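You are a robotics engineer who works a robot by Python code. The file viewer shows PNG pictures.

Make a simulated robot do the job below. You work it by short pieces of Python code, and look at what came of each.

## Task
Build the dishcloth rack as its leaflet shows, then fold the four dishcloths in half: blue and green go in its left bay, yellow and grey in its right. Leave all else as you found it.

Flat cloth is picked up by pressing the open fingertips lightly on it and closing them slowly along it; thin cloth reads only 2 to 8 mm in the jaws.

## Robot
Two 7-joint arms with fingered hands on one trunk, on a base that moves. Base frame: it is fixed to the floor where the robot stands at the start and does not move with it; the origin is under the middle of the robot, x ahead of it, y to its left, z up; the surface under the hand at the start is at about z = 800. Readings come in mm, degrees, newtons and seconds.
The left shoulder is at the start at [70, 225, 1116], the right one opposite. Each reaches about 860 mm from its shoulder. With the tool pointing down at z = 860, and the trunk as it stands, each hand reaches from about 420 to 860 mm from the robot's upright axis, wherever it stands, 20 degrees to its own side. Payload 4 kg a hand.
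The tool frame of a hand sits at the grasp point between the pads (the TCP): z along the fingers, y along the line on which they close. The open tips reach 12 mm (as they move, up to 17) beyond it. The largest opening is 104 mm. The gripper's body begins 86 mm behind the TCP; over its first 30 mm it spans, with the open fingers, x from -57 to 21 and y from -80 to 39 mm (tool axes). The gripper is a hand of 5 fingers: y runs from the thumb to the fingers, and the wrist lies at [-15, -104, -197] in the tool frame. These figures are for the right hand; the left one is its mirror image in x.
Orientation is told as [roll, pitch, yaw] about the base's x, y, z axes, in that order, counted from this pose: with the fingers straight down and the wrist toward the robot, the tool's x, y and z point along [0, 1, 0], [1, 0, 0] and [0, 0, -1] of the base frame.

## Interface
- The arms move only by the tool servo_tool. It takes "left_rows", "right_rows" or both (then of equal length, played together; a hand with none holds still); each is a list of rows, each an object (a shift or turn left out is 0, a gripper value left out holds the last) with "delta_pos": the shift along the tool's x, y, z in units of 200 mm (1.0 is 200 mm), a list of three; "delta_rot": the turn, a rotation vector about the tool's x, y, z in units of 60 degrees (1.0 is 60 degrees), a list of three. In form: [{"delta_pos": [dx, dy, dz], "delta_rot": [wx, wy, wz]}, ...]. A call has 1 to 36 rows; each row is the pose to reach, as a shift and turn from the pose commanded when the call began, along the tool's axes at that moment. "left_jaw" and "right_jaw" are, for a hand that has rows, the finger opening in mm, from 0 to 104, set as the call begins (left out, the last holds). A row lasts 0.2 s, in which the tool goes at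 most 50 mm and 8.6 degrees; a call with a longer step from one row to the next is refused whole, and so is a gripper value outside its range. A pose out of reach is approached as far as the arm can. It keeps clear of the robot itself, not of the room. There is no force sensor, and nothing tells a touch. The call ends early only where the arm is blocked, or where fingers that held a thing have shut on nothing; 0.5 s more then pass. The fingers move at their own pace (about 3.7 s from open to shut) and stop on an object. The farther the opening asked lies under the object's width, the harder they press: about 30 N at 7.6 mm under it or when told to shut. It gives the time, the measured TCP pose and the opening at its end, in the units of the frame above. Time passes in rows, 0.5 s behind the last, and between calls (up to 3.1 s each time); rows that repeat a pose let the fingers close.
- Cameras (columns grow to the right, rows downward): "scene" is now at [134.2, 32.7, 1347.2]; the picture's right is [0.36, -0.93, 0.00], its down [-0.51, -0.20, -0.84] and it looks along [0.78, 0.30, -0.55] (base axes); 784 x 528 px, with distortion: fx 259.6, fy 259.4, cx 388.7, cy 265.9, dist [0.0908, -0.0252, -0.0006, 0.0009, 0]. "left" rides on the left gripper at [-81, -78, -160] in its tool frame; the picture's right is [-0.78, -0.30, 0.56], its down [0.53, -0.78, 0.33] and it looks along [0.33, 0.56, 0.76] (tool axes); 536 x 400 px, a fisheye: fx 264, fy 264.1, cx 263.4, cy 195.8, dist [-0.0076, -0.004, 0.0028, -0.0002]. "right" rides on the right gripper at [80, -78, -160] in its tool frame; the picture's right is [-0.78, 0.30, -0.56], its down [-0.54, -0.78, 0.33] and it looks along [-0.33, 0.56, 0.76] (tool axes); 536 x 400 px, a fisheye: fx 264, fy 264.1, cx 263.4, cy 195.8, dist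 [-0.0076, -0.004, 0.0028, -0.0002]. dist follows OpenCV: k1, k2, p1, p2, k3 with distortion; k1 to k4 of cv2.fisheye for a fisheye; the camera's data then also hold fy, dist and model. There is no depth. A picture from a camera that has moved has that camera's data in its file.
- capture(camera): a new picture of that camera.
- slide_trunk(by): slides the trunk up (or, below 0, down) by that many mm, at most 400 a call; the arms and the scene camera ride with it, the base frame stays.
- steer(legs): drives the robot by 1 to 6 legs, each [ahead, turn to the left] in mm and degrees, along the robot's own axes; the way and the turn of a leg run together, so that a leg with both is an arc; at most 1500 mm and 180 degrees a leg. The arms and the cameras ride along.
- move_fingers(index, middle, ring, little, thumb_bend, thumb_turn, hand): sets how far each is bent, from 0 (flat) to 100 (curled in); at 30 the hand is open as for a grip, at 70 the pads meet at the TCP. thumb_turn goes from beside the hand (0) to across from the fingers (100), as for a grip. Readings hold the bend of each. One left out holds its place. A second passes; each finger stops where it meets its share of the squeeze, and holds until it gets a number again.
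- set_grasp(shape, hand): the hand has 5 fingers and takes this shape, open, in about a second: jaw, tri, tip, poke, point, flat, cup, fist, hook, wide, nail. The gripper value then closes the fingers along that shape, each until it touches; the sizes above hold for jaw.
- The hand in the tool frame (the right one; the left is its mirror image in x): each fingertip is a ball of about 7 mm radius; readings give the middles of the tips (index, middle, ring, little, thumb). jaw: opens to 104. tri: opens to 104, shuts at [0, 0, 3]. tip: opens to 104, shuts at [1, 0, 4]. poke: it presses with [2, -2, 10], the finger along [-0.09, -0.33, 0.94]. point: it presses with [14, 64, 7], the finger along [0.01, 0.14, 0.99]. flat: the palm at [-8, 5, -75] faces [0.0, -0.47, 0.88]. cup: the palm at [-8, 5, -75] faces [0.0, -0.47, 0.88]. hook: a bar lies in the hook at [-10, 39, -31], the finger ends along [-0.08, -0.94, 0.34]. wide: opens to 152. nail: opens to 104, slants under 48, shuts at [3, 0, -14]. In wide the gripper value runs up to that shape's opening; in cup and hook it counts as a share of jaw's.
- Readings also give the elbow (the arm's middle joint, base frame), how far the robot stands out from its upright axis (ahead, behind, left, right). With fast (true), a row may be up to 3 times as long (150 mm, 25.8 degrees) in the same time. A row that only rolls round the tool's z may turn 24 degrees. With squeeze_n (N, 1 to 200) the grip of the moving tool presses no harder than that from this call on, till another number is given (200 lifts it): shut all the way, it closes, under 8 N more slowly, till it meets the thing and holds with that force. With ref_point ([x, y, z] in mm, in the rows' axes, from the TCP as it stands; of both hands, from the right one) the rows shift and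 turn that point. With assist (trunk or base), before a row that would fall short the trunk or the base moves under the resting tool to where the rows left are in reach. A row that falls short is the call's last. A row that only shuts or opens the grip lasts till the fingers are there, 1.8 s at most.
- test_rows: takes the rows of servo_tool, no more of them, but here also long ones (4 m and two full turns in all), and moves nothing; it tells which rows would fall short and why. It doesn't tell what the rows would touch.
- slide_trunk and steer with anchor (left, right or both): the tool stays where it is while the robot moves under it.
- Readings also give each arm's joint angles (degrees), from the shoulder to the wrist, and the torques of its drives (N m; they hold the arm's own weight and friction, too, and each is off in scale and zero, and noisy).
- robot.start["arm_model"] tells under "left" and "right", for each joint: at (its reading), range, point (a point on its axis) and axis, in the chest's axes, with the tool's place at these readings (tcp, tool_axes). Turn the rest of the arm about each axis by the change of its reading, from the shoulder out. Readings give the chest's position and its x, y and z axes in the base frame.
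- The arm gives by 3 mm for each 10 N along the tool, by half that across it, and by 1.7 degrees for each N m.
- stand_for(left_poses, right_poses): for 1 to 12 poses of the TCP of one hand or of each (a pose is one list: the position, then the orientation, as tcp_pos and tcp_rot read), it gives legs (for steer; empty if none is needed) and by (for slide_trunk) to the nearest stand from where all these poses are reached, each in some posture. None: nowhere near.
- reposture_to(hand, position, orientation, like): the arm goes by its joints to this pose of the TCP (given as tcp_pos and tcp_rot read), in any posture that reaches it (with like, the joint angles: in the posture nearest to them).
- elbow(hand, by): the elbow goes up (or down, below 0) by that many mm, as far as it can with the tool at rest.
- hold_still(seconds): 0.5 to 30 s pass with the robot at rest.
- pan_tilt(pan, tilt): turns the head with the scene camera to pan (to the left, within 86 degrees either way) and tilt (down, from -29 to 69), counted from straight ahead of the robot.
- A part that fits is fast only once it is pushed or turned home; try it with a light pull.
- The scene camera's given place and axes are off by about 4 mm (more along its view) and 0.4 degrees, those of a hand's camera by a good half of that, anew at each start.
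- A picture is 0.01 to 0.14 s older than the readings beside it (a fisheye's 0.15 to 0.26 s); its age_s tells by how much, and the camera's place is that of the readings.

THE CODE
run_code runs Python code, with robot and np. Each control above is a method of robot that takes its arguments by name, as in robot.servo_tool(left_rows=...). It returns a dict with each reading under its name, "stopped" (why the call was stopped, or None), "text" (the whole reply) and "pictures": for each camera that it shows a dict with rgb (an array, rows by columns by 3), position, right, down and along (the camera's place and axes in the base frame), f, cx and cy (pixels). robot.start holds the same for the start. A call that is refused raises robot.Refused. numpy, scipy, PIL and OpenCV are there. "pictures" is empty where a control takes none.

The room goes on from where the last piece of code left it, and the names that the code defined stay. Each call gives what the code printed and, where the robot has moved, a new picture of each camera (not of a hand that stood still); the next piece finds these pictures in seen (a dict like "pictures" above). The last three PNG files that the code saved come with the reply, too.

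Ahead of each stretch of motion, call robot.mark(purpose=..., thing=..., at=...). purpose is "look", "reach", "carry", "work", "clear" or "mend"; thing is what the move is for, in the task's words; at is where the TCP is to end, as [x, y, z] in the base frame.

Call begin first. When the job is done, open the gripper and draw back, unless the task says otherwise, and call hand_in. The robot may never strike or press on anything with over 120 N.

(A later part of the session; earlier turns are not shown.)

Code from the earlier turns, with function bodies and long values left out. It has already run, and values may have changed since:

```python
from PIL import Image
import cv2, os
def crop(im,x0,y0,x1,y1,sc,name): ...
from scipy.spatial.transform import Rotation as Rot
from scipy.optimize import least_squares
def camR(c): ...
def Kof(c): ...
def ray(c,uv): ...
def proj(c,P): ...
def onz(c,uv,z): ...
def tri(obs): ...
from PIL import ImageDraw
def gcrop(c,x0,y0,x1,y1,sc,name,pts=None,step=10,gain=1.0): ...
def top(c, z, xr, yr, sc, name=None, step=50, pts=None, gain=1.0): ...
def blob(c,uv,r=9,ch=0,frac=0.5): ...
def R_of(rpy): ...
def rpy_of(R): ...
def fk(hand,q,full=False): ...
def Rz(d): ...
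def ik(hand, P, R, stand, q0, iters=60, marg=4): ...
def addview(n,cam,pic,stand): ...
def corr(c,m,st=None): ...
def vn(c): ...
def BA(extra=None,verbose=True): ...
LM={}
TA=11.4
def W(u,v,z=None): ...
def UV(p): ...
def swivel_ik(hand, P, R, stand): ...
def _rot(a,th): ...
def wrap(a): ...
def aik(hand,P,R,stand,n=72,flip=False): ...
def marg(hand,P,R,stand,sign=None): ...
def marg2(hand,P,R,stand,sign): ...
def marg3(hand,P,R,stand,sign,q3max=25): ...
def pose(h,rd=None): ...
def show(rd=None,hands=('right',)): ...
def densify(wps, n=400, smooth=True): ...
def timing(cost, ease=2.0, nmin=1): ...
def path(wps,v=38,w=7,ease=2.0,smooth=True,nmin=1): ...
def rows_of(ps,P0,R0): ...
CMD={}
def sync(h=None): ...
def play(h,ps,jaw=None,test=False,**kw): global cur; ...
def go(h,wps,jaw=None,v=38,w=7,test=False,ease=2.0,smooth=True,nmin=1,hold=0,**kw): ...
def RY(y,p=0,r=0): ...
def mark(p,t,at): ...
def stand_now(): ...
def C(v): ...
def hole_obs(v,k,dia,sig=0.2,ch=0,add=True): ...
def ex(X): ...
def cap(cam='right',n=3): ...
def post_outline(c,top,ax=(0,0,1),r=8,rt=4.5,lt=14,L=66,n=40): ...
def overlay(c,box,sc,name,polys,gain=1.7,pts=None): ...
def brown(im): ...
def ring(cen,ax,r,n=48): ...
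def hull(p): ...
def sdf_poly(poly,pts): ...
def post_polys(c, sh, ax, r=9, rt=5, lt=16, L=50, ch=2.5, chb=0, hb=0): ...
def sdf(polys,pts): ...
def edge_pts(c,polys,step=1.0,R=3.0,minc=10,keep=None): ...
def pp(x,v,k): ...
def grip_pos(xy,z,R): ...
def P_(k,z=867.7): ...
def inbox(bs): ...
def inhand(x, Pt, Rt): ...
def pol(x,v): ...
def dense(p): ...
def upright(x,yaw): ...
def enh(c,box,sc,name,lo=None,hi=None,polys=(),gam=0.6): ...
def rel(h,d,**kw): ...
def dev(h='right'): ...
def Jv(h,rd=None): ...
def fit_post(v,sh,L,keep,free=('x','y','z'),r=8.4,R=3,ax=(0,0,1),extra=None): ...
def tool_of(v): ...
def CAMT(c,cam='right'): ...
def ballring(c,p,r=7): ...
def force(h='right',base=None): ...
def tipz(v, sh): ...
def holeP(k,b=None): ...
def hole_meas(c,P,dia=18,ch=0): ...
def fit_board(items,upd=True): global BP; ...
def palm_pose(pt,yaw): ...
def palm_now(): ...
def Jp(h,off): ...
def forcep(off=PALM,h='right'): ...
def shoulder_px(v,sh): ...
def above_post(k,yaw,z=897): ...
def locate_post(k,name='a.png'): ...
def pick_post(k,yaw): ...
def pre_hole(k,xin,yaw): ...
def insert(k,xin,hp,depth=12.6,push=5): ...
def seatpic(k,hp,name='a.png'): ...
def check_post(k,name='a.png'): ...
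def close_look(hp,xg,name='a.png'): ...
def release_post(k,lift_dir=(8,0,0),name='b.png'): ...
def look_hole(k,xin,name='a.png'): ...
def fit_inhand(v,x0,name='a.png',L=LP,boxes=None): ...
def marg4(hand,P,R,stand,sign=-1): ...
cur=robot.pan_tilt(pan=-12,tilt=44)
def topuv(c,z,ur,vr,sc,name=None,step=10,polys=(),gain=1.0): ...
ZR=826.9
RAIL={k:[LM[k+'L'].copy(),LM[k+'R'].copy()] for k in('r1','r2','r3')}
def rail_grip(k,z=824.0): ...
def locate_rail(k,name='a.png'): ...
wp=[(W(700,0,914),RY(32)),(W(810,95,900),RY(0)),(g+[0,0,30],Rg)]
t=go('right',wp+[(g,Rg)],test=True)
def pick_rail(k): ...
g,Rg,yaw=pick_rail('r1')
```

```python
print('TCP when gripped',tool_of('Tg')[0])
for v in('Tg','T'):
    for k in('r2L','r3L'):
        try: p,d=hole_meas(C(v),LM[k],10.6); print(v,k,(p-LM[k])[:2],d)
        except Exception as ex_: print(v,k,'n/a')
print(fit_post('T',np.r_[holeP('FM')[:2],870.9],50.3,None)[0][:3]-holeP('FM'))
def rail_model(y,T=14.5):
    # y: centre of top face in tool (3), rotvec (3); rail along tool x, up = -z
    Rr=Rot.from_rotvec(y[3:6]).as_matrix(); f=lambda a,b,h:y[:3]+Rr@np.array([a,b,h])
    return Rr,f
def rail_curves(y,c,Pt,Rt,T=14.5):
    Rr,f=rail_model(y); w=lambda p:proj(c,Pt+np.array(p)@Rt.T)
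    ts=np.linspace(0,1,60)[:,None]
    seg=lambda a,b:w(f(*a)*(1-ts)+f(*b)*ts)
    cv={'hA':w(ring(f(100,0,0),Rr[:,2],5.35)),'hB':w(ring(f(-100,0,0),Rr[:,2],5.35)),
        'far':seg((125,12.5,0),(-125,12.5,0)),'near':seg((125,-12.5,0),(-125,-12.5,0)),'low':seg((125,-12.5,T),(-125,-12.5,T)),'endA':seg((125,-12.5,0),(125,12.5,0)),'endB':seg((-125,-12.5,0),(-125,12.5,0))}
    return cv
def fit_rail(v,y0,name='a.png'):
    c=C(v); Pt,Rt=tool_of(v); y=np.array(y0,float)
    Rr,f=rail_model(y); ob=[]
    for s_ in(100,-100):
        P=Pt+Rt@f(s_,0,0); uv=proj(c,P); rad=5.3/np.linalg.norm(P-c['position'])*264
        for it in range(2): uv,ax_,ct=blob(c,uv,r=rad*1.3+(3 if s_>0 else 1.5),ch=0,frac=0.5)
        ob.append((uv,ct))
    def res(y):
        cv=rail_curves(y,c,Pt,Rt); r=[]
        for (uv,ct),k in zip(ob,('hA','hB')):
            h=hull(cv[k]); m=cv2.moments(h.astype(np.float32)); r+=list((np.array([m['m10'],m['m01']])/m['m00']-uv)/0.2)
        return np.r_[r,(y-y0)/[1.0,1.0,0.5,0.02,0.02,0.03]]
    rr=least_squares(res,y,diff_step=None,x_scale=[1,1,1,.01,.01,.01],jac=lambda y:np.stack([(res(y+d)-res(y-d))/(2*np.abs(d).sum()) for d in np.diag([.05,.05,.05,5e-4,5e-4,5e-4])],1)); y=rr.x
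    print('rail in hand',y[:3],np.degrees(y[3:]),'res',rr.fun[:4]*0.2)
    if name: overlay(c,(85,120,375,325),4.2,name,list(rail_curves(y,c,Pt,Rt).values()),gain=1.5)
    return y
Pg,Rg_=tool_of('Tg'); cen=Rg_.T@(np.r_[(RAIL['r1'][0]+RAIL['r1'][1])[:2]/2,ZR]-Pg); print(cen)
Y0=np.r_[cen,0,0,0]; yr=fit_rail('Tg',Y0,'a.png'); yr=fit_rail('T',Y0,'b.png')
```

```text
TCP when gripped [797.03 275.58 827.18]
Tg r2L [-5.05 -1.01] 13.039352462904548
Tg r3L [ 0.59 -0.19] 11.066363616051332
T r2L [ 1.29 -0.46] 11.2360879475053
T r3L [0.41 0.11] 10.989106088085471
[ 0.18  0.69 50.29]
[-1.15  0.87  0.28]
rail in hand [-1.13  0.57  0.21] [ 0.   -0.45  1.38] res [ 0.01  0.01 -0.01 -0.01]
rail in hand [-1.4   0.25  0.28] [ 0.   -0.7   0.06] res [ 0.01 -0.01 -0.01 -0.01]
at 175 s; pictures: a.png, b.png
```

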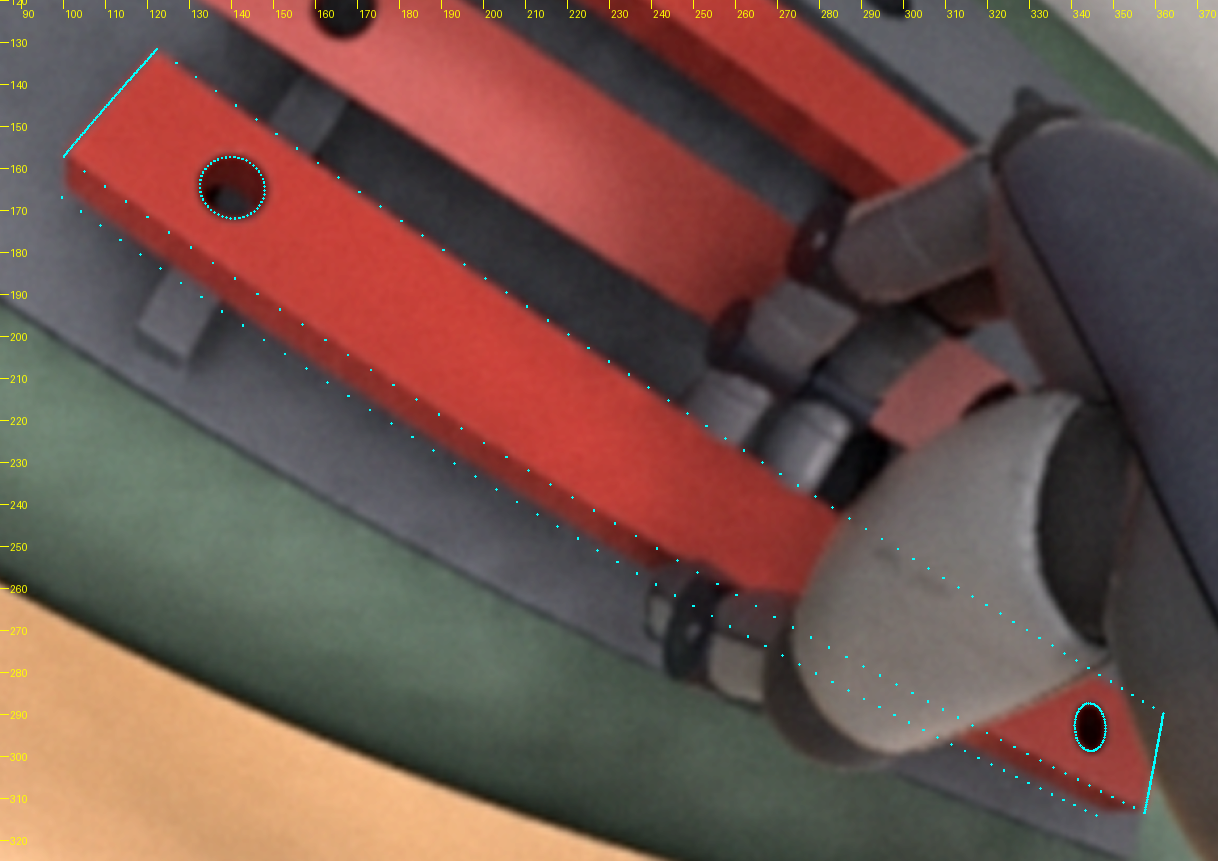

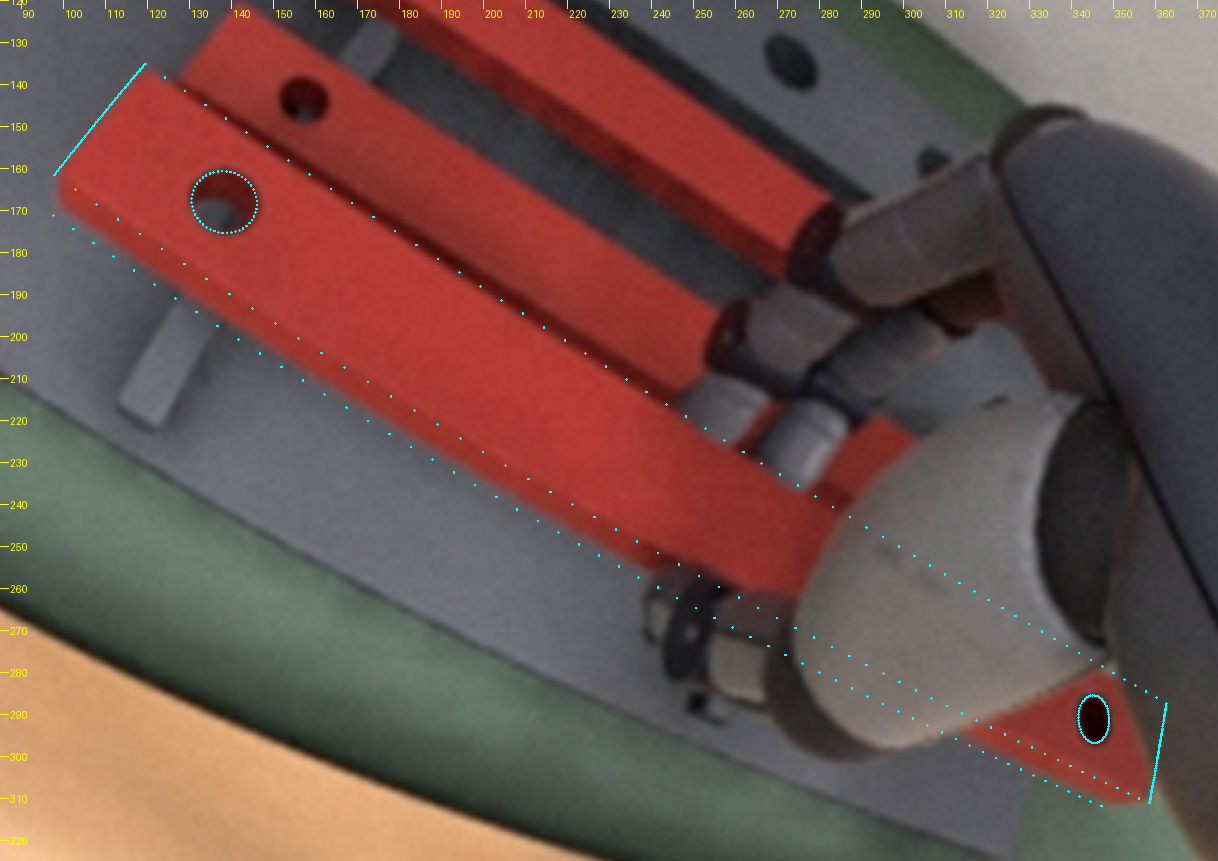

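```python
RT=12.0
def rail_target(yr,A,Bp,zbot):
    # tool pose that puts the rail level, hole A over A and hole B over Bp, its underside at zbot
    d=np.r_[(A-Bp)[:2],0]; ex_=d/np.linalg.norm(d); ez=np.array([0,0,-1.]); Rw=np.c_[ex_,np.cross(ez,ex_),ez]
    Rr=Rot.from_rotvec(yr[3:6]).as_matrix(); R=Rw@Rr.T
    return np.r_[(A+Bp)[:2]/2,zbot+RT]-R@yr[:3],R
def carry_rail(near,far,wp,yr):
    Pa,Ra=rail_target(yr,holeP(near),holeP(far),896); Pa=Pa+Ra@np.array([0,19,0.])
    Pe,_=rail_target(yr,holeP(near),holeP(far),862)
    t=go('right',wp+[(Pa,Ra),(Pe,Ra)],test=True)
    if t['text'].startswith('every'): go('right',wp+[(Pa,Ra)],v=32,w=6.5,hold=2); dev(); show(); return True
def look_rail(near,far,yr):
    addview('T','right',cap(n=4),2); c=C('T')
    y=fit_rail('T',np.r_[yr[:2],yr[2],yr[3:]],None); Pt,Rt=tool_of('T'); out=[]; pls=[]
    cv=rail_curves(y,c,Pt,Rt,T=RT); low=cv['low']
    def below(p): return p[1]>np.interp(p[0],low[:,0],low[:,1])+3.5
    for k in(near,far):
        xq,e,pl,sd=fit_post('T',np.r_[holeP(k)[:2],871.0],50.4,below,free=('x','y'),R=2.5); print(k,xq[:2]-holeP(k)[:2],'sd %.2f'%sd,len(e)); out.append(xq[:3]); pls+=[dense(p) for p in pl]
    print('span',np.linalg.norm(out[0]-out[1]))
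    enh(c,(95,150,175,240),9,'a.png',lo=0,hi=170,polys=pls+list(cv.values())); enh(c,(280,275,370,335),11,'b.png',lo=0,hi=170,polys=pls+list(cv.values()))
    return y,out
wp=[(g+W(-8,-4,82),RY(0)),(W(740,20,916),RY(45))]
if carry_rail('NR','FR',wp,yr): yr,pp_=look_rail('NR','FR',yr)
```

```text
every row is in reach
right fingertips at the last pose, as now bent (base frame): [[621.0, 52.0, 871.0], [639.0, 56.0, 871.0], [659.0, 40.0, 939.0], [671.0, 41.0, 944.0], [637.0, 21.0, 871.0]]
z 908.2 dev [ 0.57 -0.59 -0.09] rot [ 0.06  0.22 -0.02] w 20.2 tq [7.58, 9.58, 7.68, -0.3, 0.68, 0.33, 0.15] None
right uv [628.86 -68.55 908.2 ] rot [ 0.9 -0.1 89.7] w 20.2 q [ 35.  88. -36. 108. 121. -72. -63.]
t 179.2 stopped None
rail in hand [-0.69 -0.31  0.54] [0.   1.08 0.02] res [ 0.   -0.01  0.04 -0.  ]
NR [0.45 0.5 ] sd 0.27 101
FR [-0.28  0.83] sd 0.21 113
span 199.3490386804718
at 179 s; pictures: scene, right, a.png, b.png
```

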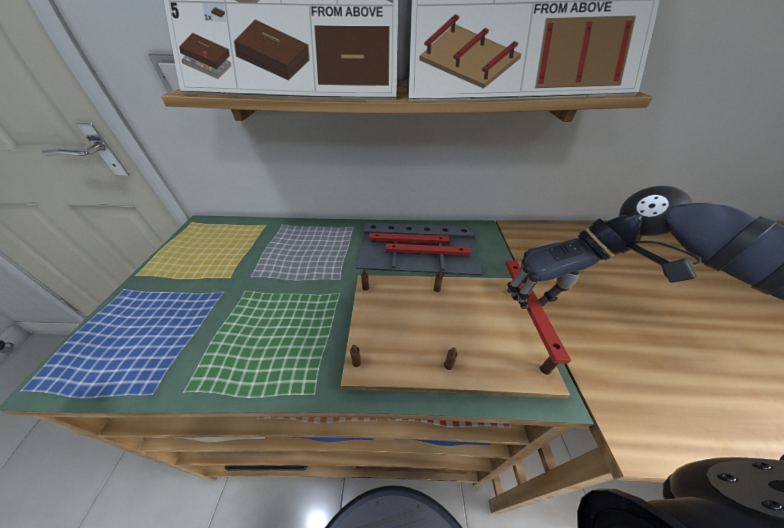

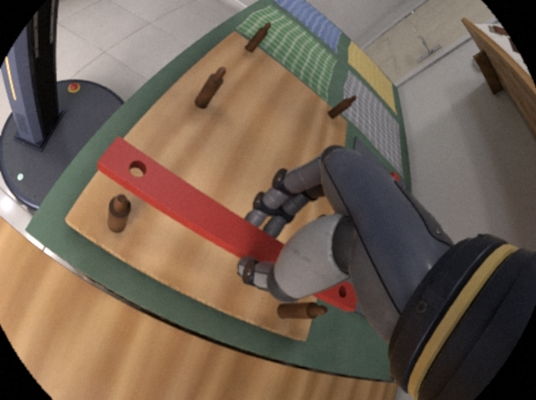

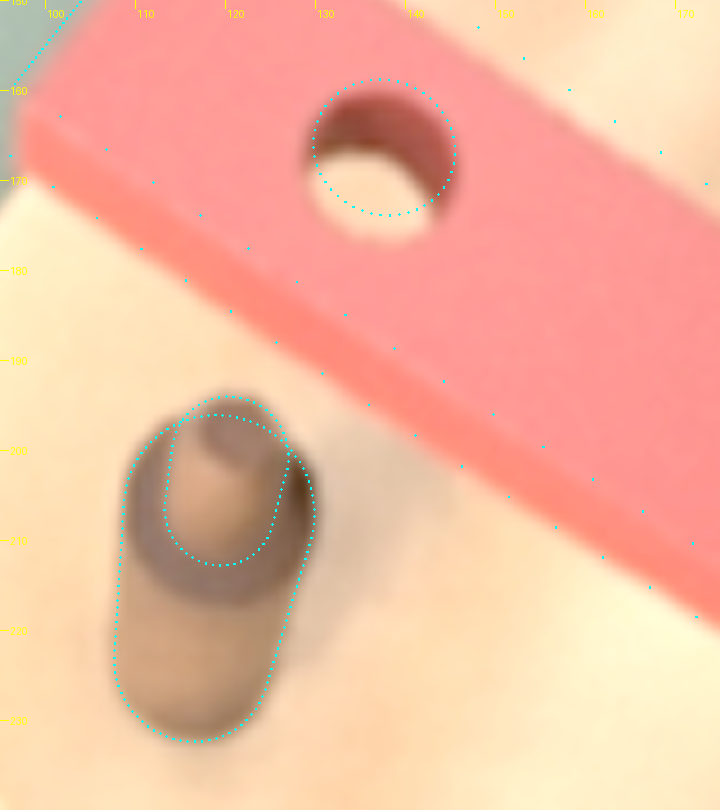

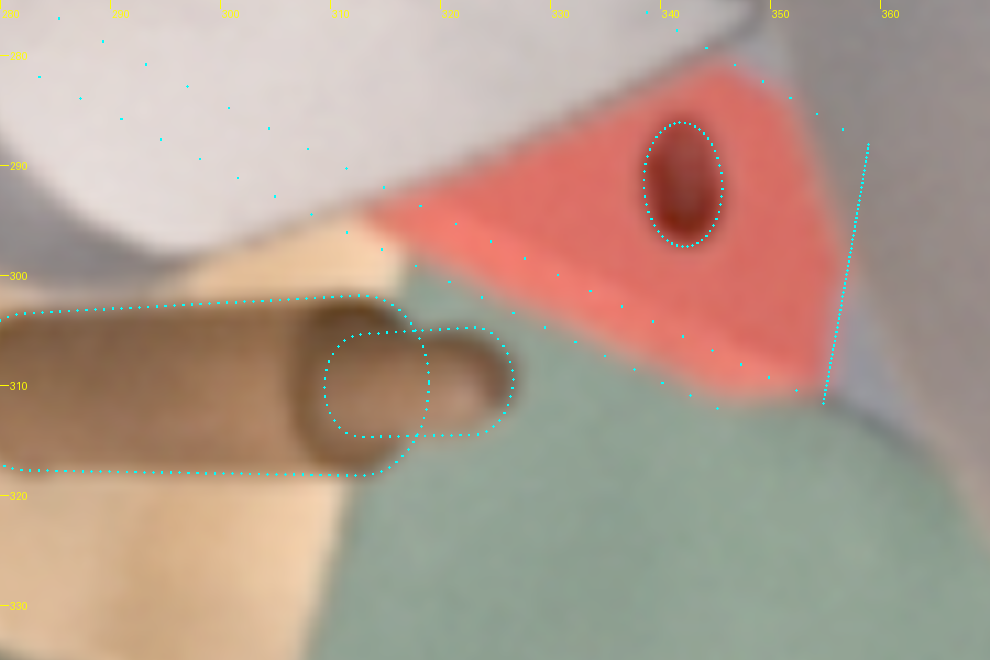

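```python
def cblob(c,uv,r):
    sc=6; x0,y0=uv[0]-r,uv[1]-r
    o=cv2.warpAffine(c['rgb'].astype(np.float32),np.array([[1/sc,0,x0],[0,1/sc,y0]],float),(int(2*r*sc),int(2*r*sc)),flags=cv2.INTER_CUBIC|cv2.WARP_INVERSE_MAP)
    n=o.shape[0]; yy,xx=np.mgrid[:n,:n]; rr=np.hypot(xx-n/2,yy-n/2)/(n/2)
    ref=np.median(o[(rr>0.85)&(rr<1)],0); d=cv2.GaussianBlur(np.linalg.norm(o-ref,axis=2),(0,0),2)
    th=0.5*np.percentile(d[rr<0.4],30); m=((d>th)&(rr<0.98)).astype(np.uint8)
    cs,_=cv2.findContours(m,cv2.RETR_EXTERNAL,cv2.CHAIN_APPROX_NONE); k=max(cs,key=cv2.contourArea); h=cv2.convexHull(k); mm=cv2.moments(h)
    return np.array([x0+mm['m10']/mm['m00']/sc,y0+mm['m01']/mm['m00']/sc]),np.sqrt(mm['m00']/np.pi)/sc
def fit_rail(v,y0,name='a.png'):
    c=C(v); Pt,Rt=tool_of(v); y=np.array(y0,float); Rr,f=rail_model(y); ob=[]
    uv=proj(c,Pt+Rt@f(100,0,0))
    for it in range(3): uv,ra=cblob(c,uv,12.5)
    ob.append(uv); uv=proj(c,Pt+Rt@f(-100,0,0))
    for it in range(3): uv,ax_,ct=blob(c,uv,r=7.5,ch=0)
    ob.append(uv); print('holes px',ob,'r',ra)
    def res(y):
        cv=rail_curves(y,c,Pt,Rt); r=[]
        for uv,k in zip(ob,('hA','hB')):
            m=cv2.moments(hull(cv[k]).astype(np.float32)); r+=list((np.array([m['m10'],m['m01']])/m['m00']-uv)/0.2)
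        return np.r_[r,(y-y0)/[1.0,1.0,0.3,0.02,0.03,0.03]]
    rr=least_squares(res,y,jac=lambda y:np.stack([(res(y+d)-res(y-d))/(2*np.abs(d).sum()) for d in np.diag([.05,.05,.05,5e-4,5e-4,5e-4])],1)); y=rr.x
    print('rail in hand',y[:3],np.degrees(y[3:]),'res',rr.fun[:4]*0.2)
    if name: overlay(c,(85,120,375,325),4.2,name,list(rail_curves(y,c,Pt,Rt,RT).values()),gain=1.5)
    return y
yr=np.r_[-1.15,0.3,0.28,0,0,0]
yr,pp_=look_rail('NR','FR',yr)
```

```text
holes px [array([137.34, 168.05]), array([342.05, 291.77])] r 8.631977710284918
rail in hand [-1.22 -0.94  0.37] [ 0.    1.46 -0.49] res [ 0.   -0.02  0.03 -0.02]
NR [0.45 0.49] sd 0.27 101
FR [-0.28  0.83] sd 0.22 113
span 199.35666692314302
at 179 s; pictures: a.png, b.png
```

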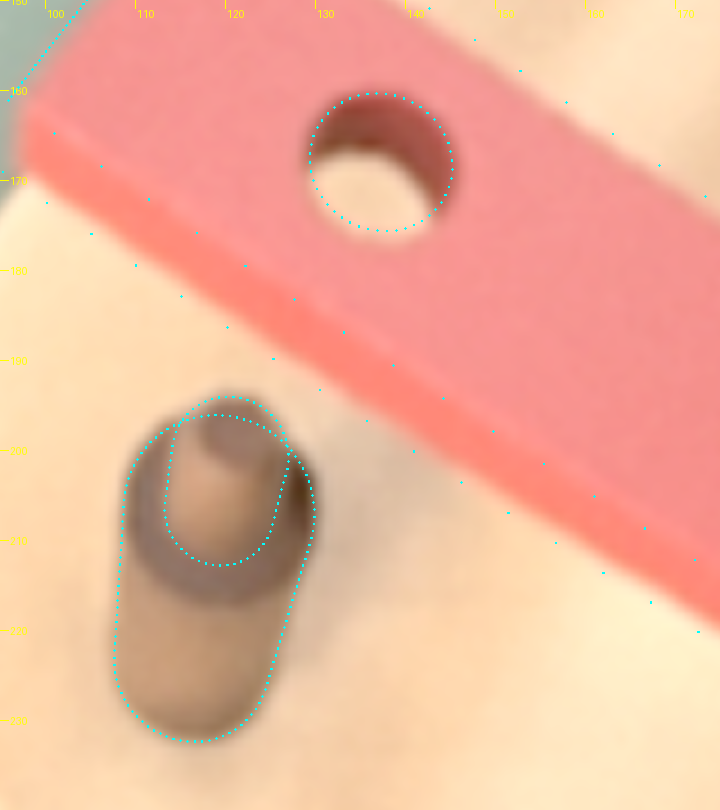

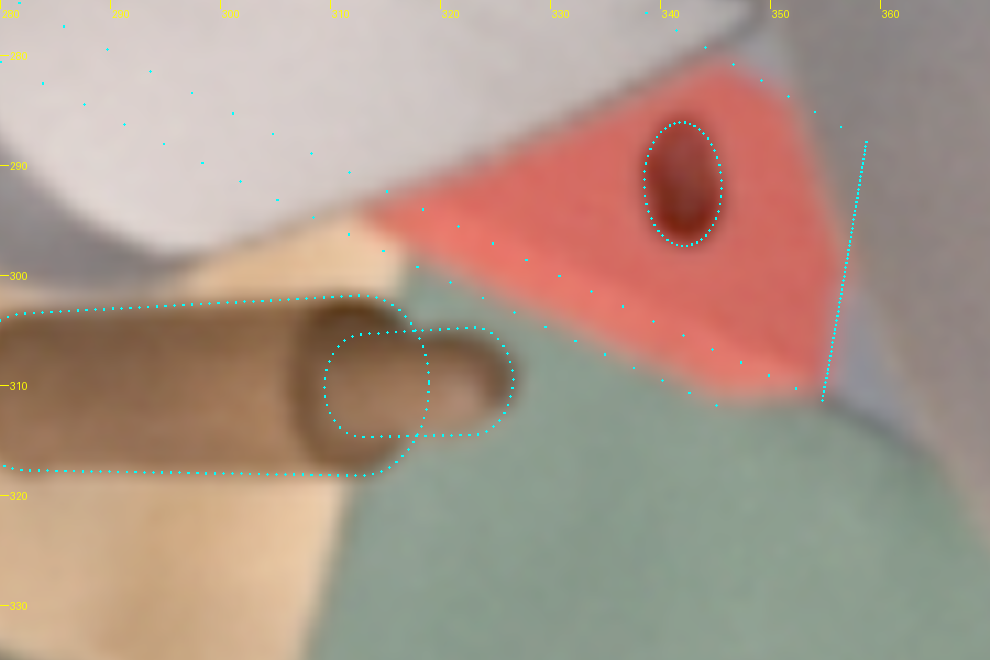

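```python
def lower_rail(yr,pp_):
    Pt,Rt=tool_of('T'); Pc,Rc=CMD['right']
    def tg(z):
        P,R=rail_target(yr,pp_[0],pp_[1],z); return Pc+(P-Pt),R@Rt.T@Rc
    go('right',[tg(892.5),tg(890),tg(880)],v=5,w=1); e=dev()
    if e[2]>2: print('not on'); return False,tg
    go('right',[tg(866.5)],v=4); e=dev()
    P,R=pose('right'); print('underside now about',(P+R@yr[:3])[2]-RT)
    return True,tg
ok,tg=lower_rail(yr,pp_)
addview('T2','right',cap(n=3),2); gcrop(C('T2'),85,120,375,335,4,'a.png',gain=1.5,step=20)
```

```text
z 892.4 dev [ 0.52 -0.41  0.1 ] rot [0.07 0.11 0.06] w 20.9 tq [6.46, 10.14, 7.83, -0.19, 0.71, 0.3, 0.1] None
z 880.4 dev [ 0.82 -0.11  1.6 ] rot [0.09 0.01 0.06] w 19.1 tq [5.37, 10.2, 6.79, -0.41, 0.44, 0.11, 0.07] None
underside now about 868.0647703886059
at 183 s; pictures: scene, right, a.png
```

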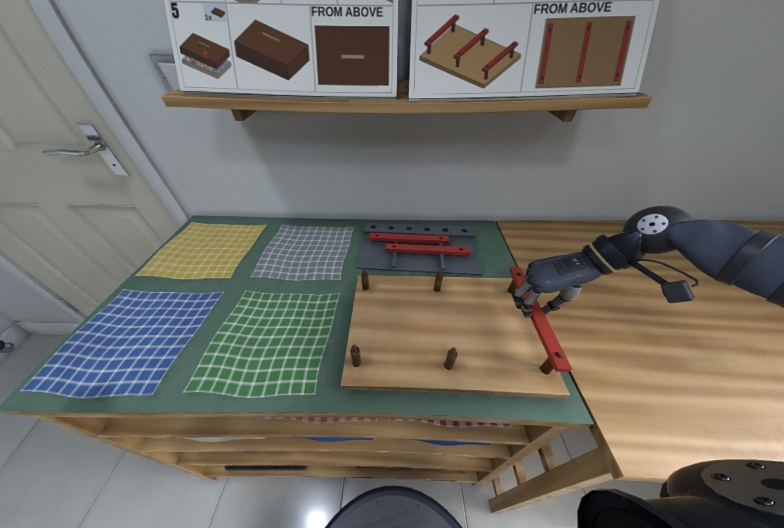

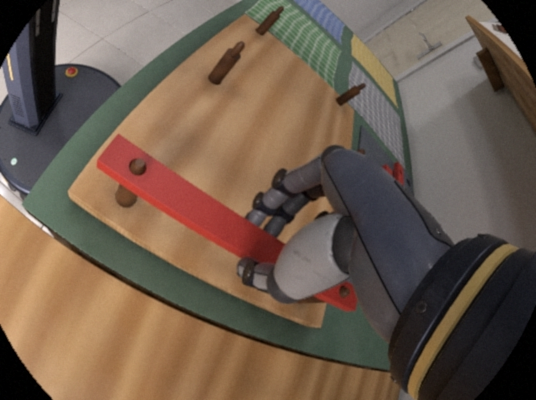

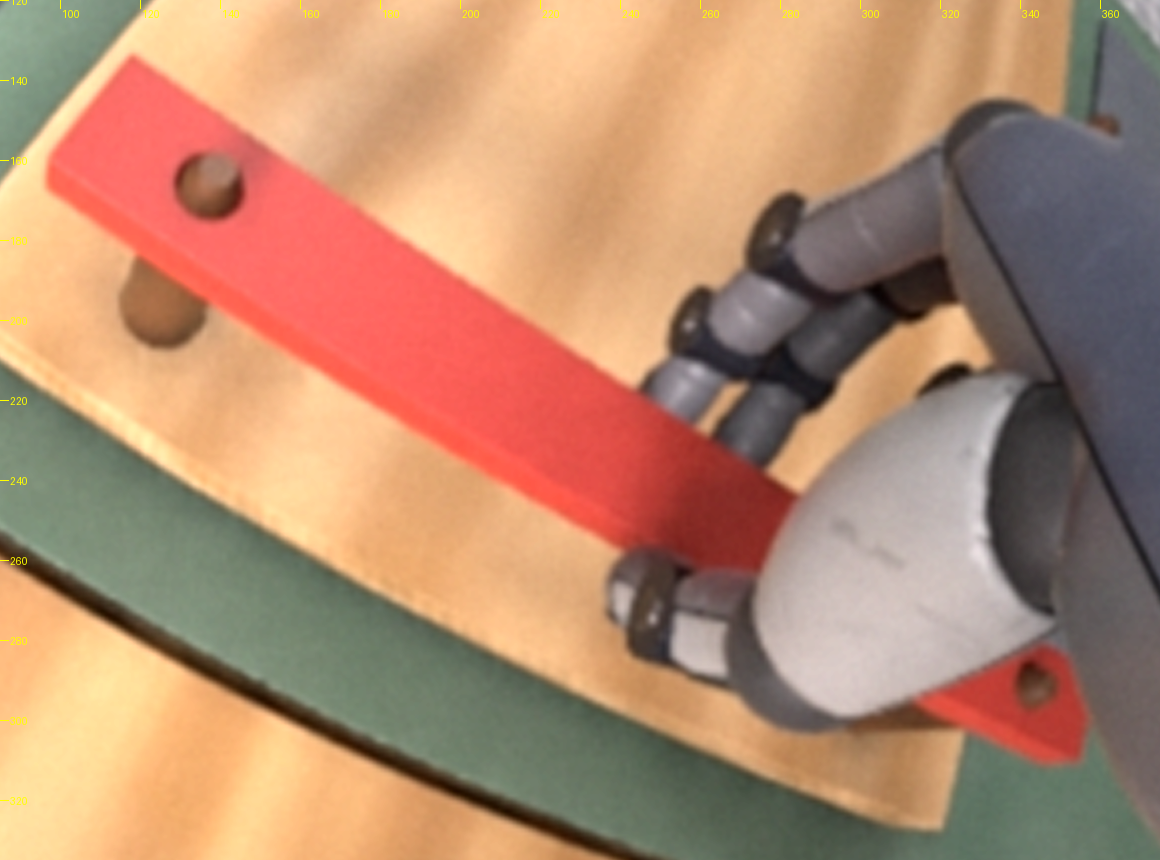

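```python
mark('work','press the first rail home',CMD['right'][0])
rel('right',[0,0,-7],v=4); dev()
def release_rail():
    P,R=CMD['right']; z=pose('right')[0][2]
    mark('clear','rail',np.r_[P[:2],915])
    go('right',[(np.r_[P[:2],z+1.5],R)],v=5); play('right',[CMD['right']]*2,jaw=34)
    go('right',[(np.r_[P[:2],900],R),(np.r_[P[:2],915]+W(8,6,0),R)],v=20,hold=2); dev()
release_rail()
addview('T2','right',cap(n=4),2)
def rail_world(c,near,far,ztop):
    A,Bp=holeP(near),holeP(far); ex_=(A-Bp)/200; ey=np.cross([0,0,-1.],ex_); cen=np.r_[(A+Bp)[:2]/2,ztop]
    return rail_curves(np.zeros(6),c,cen,np.c_[ex_,ey,[0,0,-1.]],T=RT)
c=C('T2'); overlay(c,(85,130,355,335),4.5,'a.png',list(rail_world(c,'NR','FR',882.5).values())+[proj(c,ring(np.r_[holeP(k)[:2],887.7],[0,0,1],2.3)) for k in('NR','FR')],gain=1.4)
```

```text
z 874.3 dev [ 0.52 -0.01  2.5 ] rot [ 0.11 -0.09  0.06] w 18.7 tq [4.8, 9.54, 6.19, -0.18, 0.27, 0.23, 0.06] None
z 915.0 dev [-0.24 -0.58 -0.  ] rot [0.09 0.01 0.06] w 33.8 tq [6.85, 9.69, 7.92, -0.6, 0.59, 0.25, 0.14] None
at 188 s; pictures: scene, right, a.png
```

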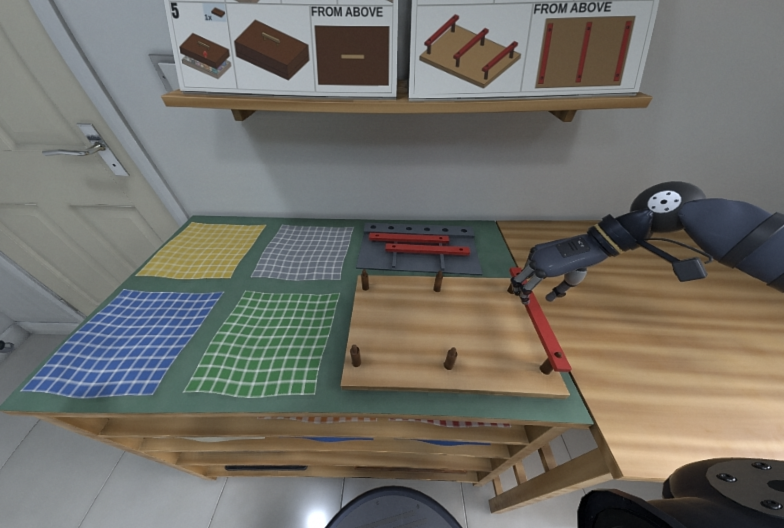

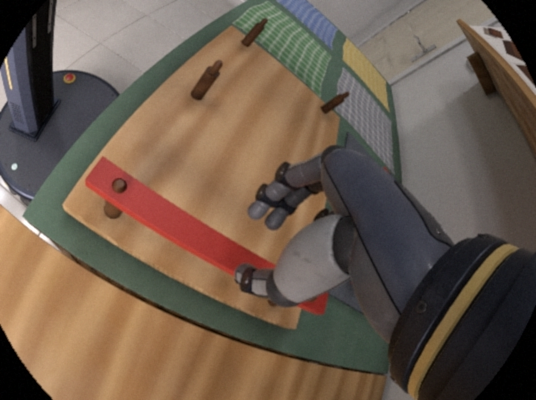

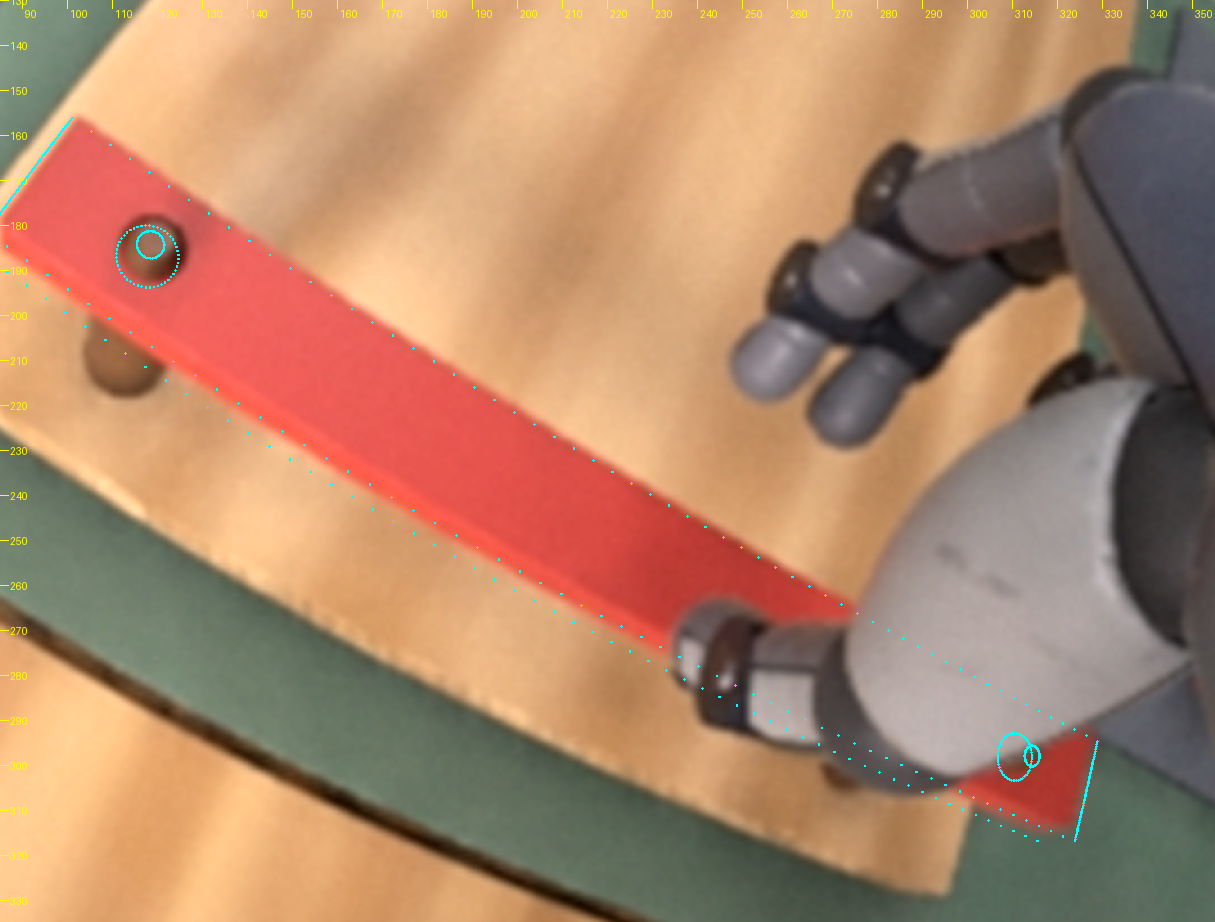

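```python
def locate_rail(k,name='a.png'):
    addview('T','right',cap(n=3),2); c=C('T'); new=[]
    P=RAIL[k][0]; uv=proj(c,P)
    for it in range(3): uv,ra=cblob(c,uv,11)
    p=onz(c,uv,ZR); print(k,(p-P)[:2],ra)
    RAIL[k]=[p,RAIL[k][1]+(p-P)*0.5]
    a,b=RAIL[k]; ex_=(a-b)/np.linalg.norm(a-b); ey=np.cross([0,0,-1.],ex_)
    if name: overlay(c,(85,140,355,335),4.5,name,list(rail_curves(np.zeros(6),c,(a+b)/2,np.c_[ex_,ey,[0,0,-1.]],T=RT).values()),gain=1.5)
g,Rg,yaw=rail_grip('r2')
mark('reach','second rail of the dishcloth rack',g)
wp=[(W(750,20,916),RY(45)),(W(860,95,895),RY(2)),(g+[0,0,26]+Rg@[0,-1.5,0],Rg)]
t=go('right',wp+[(g,Rg)],test=True)
if t['text'].startswith('every'):
    go('right',wp,v=36,hold=2); dev(); show(); locate_rail('r2')
```

```text
every row is in reach
right fingertips at the last pose, as now bent (base frame): [[871.0, 297.0, 820.0], [873.0, 280.0, 820.0], [845.0, 259.0, 879.0], [845.0, 248.0, 886.0], [824.0, 281.0, 821.0]]
z 850.2 dev [-0.24 -0.42  0.2 ] rot [0.28 0.14 0.28] w 33.8 tq [16.57, 2.63, 6.55, 3.31, -0.68, 0.52, 0.07] None
right uv [886.09 111.35 850.2 ] rot [ 0.3  0.1 -3. ] w 33.8 q [ 61.  32. -52.  77.  33. -78.  49.]
t 192.3 stopped None
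r2 [ 1.1  -0.51] 7.28851035723772
at 192 s; pictures: scene, right, a.png
```

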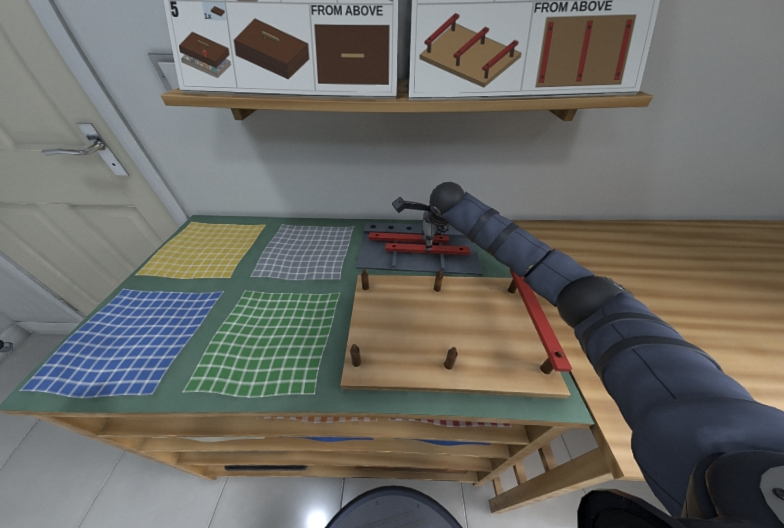

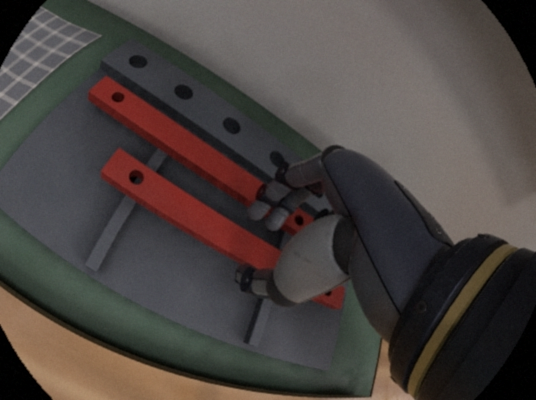

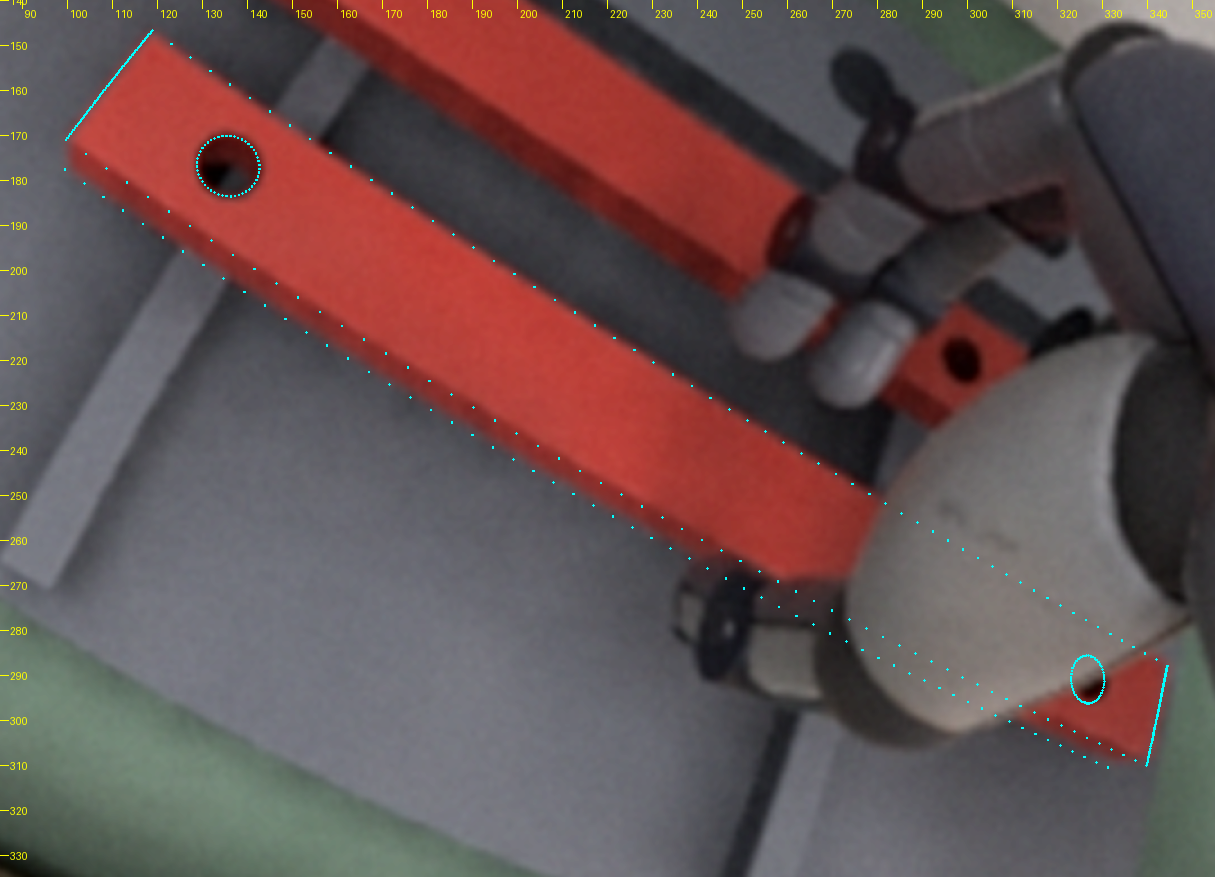

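```python
def pick_rail(k):
    g,Rg,yaw=rail_grip(k,825.0)
    go('right',[(g+Rg@[0,-1.2,0],Rg)],v=12); dev()
    play('right',[(g,Rg)],jaw=16); print('grip',cur['right_grip_width'],[cur['right_fingertips'][i] for i in(0,1,4)])
    Pg,Rg_=pose('right'); cen=Rg_.T@(np.r_[(RAIL[k][0]+RAIL[k][1])[:2]/2,ZR]-Pg); print(cen)
    return g,Rg,np.r_[cen[0],0,cen[2],0,0,0]
g,Rg,Y0=pick_rail('r2')
mark('carry','second rail onto the middle pair of posts',np.r_[(holeP('FM')+holeP('NM'))[:2]/2,882])
go('right',[(g+[0,0,40],Rg)],v=16); 
addview('T','right',cap(n=3),2); yr=fit_rail('T',Y0,None)
wp=[(g+W(-25,0,82),RY(4)),(W(745,115,916),RY(48))]
if carry_rail('NM','FM',wp,yr): yr,pp_=look_rail('NM','FM',Y0)
```

```text
z 828.8 dev [ 1.04 -0.09  3.8 ] rot [ 0.35 -0.35 -0.07] w 33.8 tq [14.08, 2.46, 5.11, 2.32, -0.14, 0.21, 0.1] None
grip 19.4 [[9.9, 17.4, 4.5], [-8.8, 16.4, 4.4], [0.1, -18.5, 3.8]]
[-0.18 -0.07  1.9 ]
holes px [array([138.94, 165.99]), array([342.94, 291.37])] r 8.043962102604558
rail in hand [-0.76  1.09  1.85] [-0.   -0.17  0.63] res [-0.02  0.01 -0.01  0.02]
every row is in reach
right fingertips at the last pose, as now bent (base frame): [[588.0, 233.0, 872.0], [603.0, 238.0, 873.0], [624.0, 220.0, 941.0], [636.0, 222.0, 946.0], [602.0, 203.0, 873.0]]
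z 910.2 dev [ 0.32 -0.11  0.34] rot [-0.03  0.13 -0.18] w 19.4 tq [10.86, 4.22, 7.14, 0.98, 0.34, 0.71, 0.15] None
right uv [630.28 116.11 910.2 ] rot [ 0.3  0.  90.1] w 19.4 q [ 51.  57. -43. 116.  95. -77. -28.]
t 199.5 stopped None
holes px [array([138.47, 165.74]), array([342.96, 290.81])] r 8.554033264285268
rail in hand [-0.38  1.32  1.83] [-0.   -0.28  0.52] res [-0.01  0.02 -0.02  0.02]
NM [0.43 0.22] sd 0.28 99
FM [-0.6   1.23] sd 0.36 117
span 199.1780216259664
at 200 s; pictures: scene, right, a.png, b.png
```

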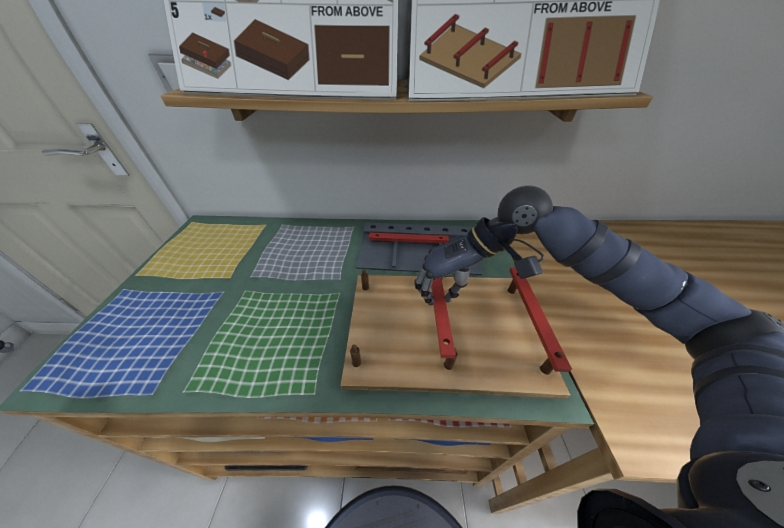

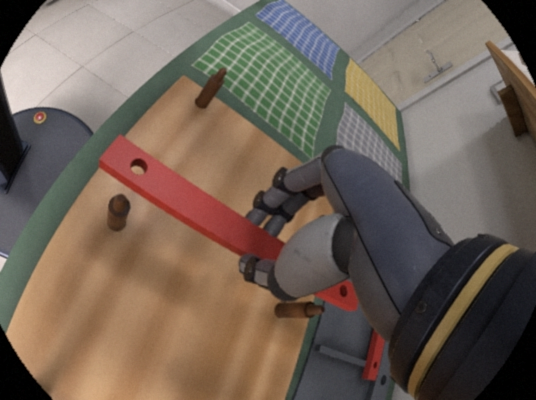

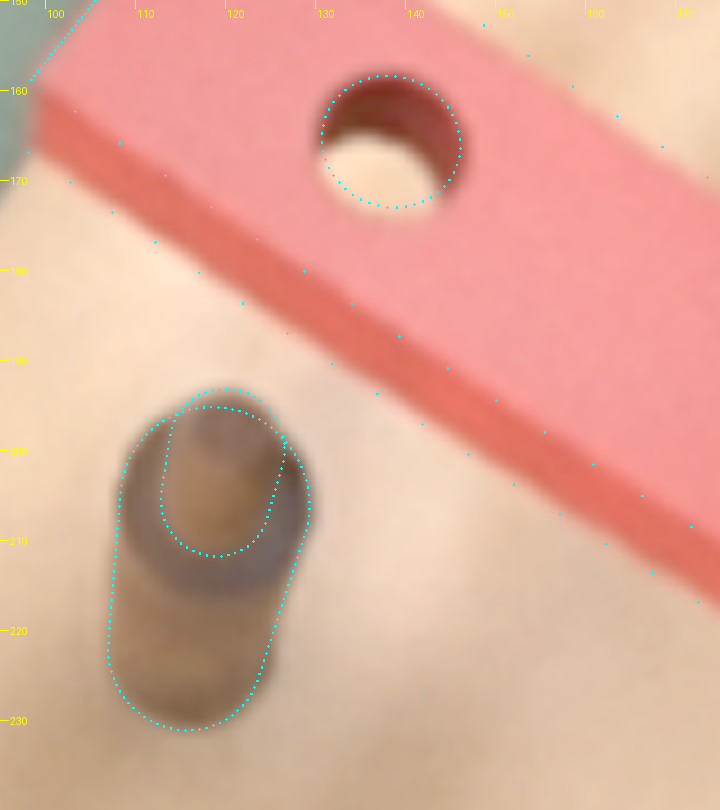

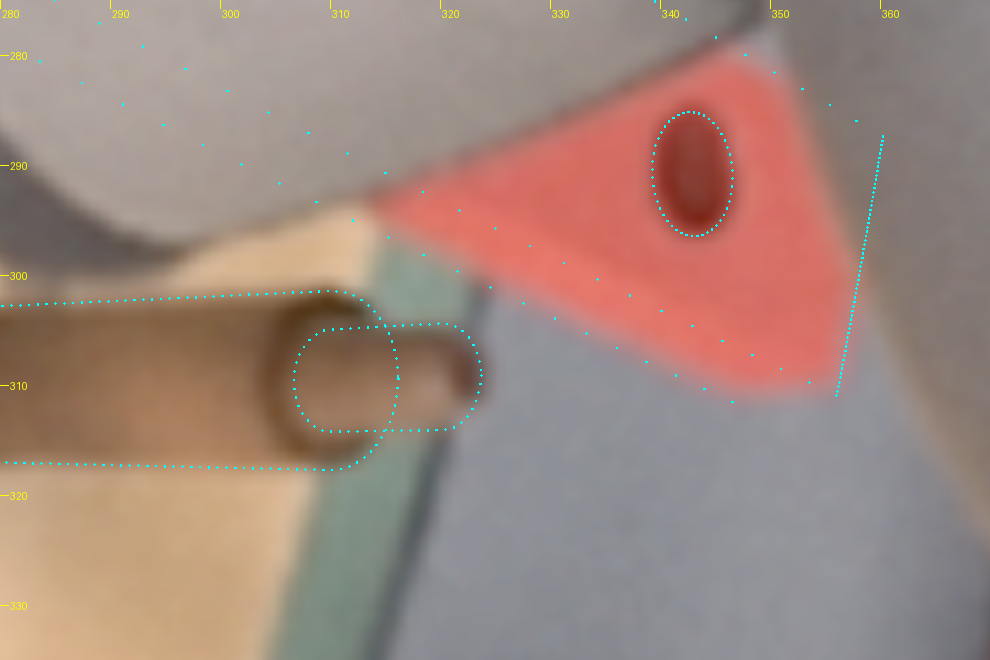

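```python
ok,tg=lower_rail(yr,pp_)
addview('T2','right',cap(n=3),2); gcrop(C('T2'),85,120,375,335,4,'a.png',gain=1.5,step=20)
if ok:
    mark('work','press the second rail home',CMD['right'][0])
    rel('right',[0,0,-4],v=4); dev(); release_rail()
    addview('T2','right',cap(n=3),2); c=C('T2')
    overlay(c,(85,130,355,335),4.5,'b.png',list(rail_world(c,'NM','FM',882.5).values())+[proj(c,ring(np.r_[holeP(k)[:2],887.7],[0,0,1],2.3)) for k in('NM','FM')],gain=1.4)
```

```text
z 893.6 dev [ 0.56 -0.76  0.43] rot [ 0.08  0.19 -0.14] w 19.4 tq [10.34, 5.84, 7.51, 1.31, 0.53, 0.74, 0.06] None
z 881.8 dev [-0.24  0.14  2.13] rot [ 0.18  0.21 -0.14] w 19.8 tq [8.6, 5.15, 5.62, 0.74, 0.03, 0.37, -0.01] None
underside now about 867.9672080183761
z 881.0 dev [-0.24  0.44  5.33] rot [ 0.3   0.13 -0.24] w 19.8 tq [7.5, 5.28, 3.72, 0.78, -0.25, -0.11, 0.01] None
z 915.5 dev [ 0.4  -0.72  0.5 ] rot [ 0.06  0.28 -0.15] w 33.5 tq [11.35, 4.55, 7.52, 0.93, 0.47, 0.62, 0.09] None
at 208 s; pictures: scene, right, a.png, b.png
```

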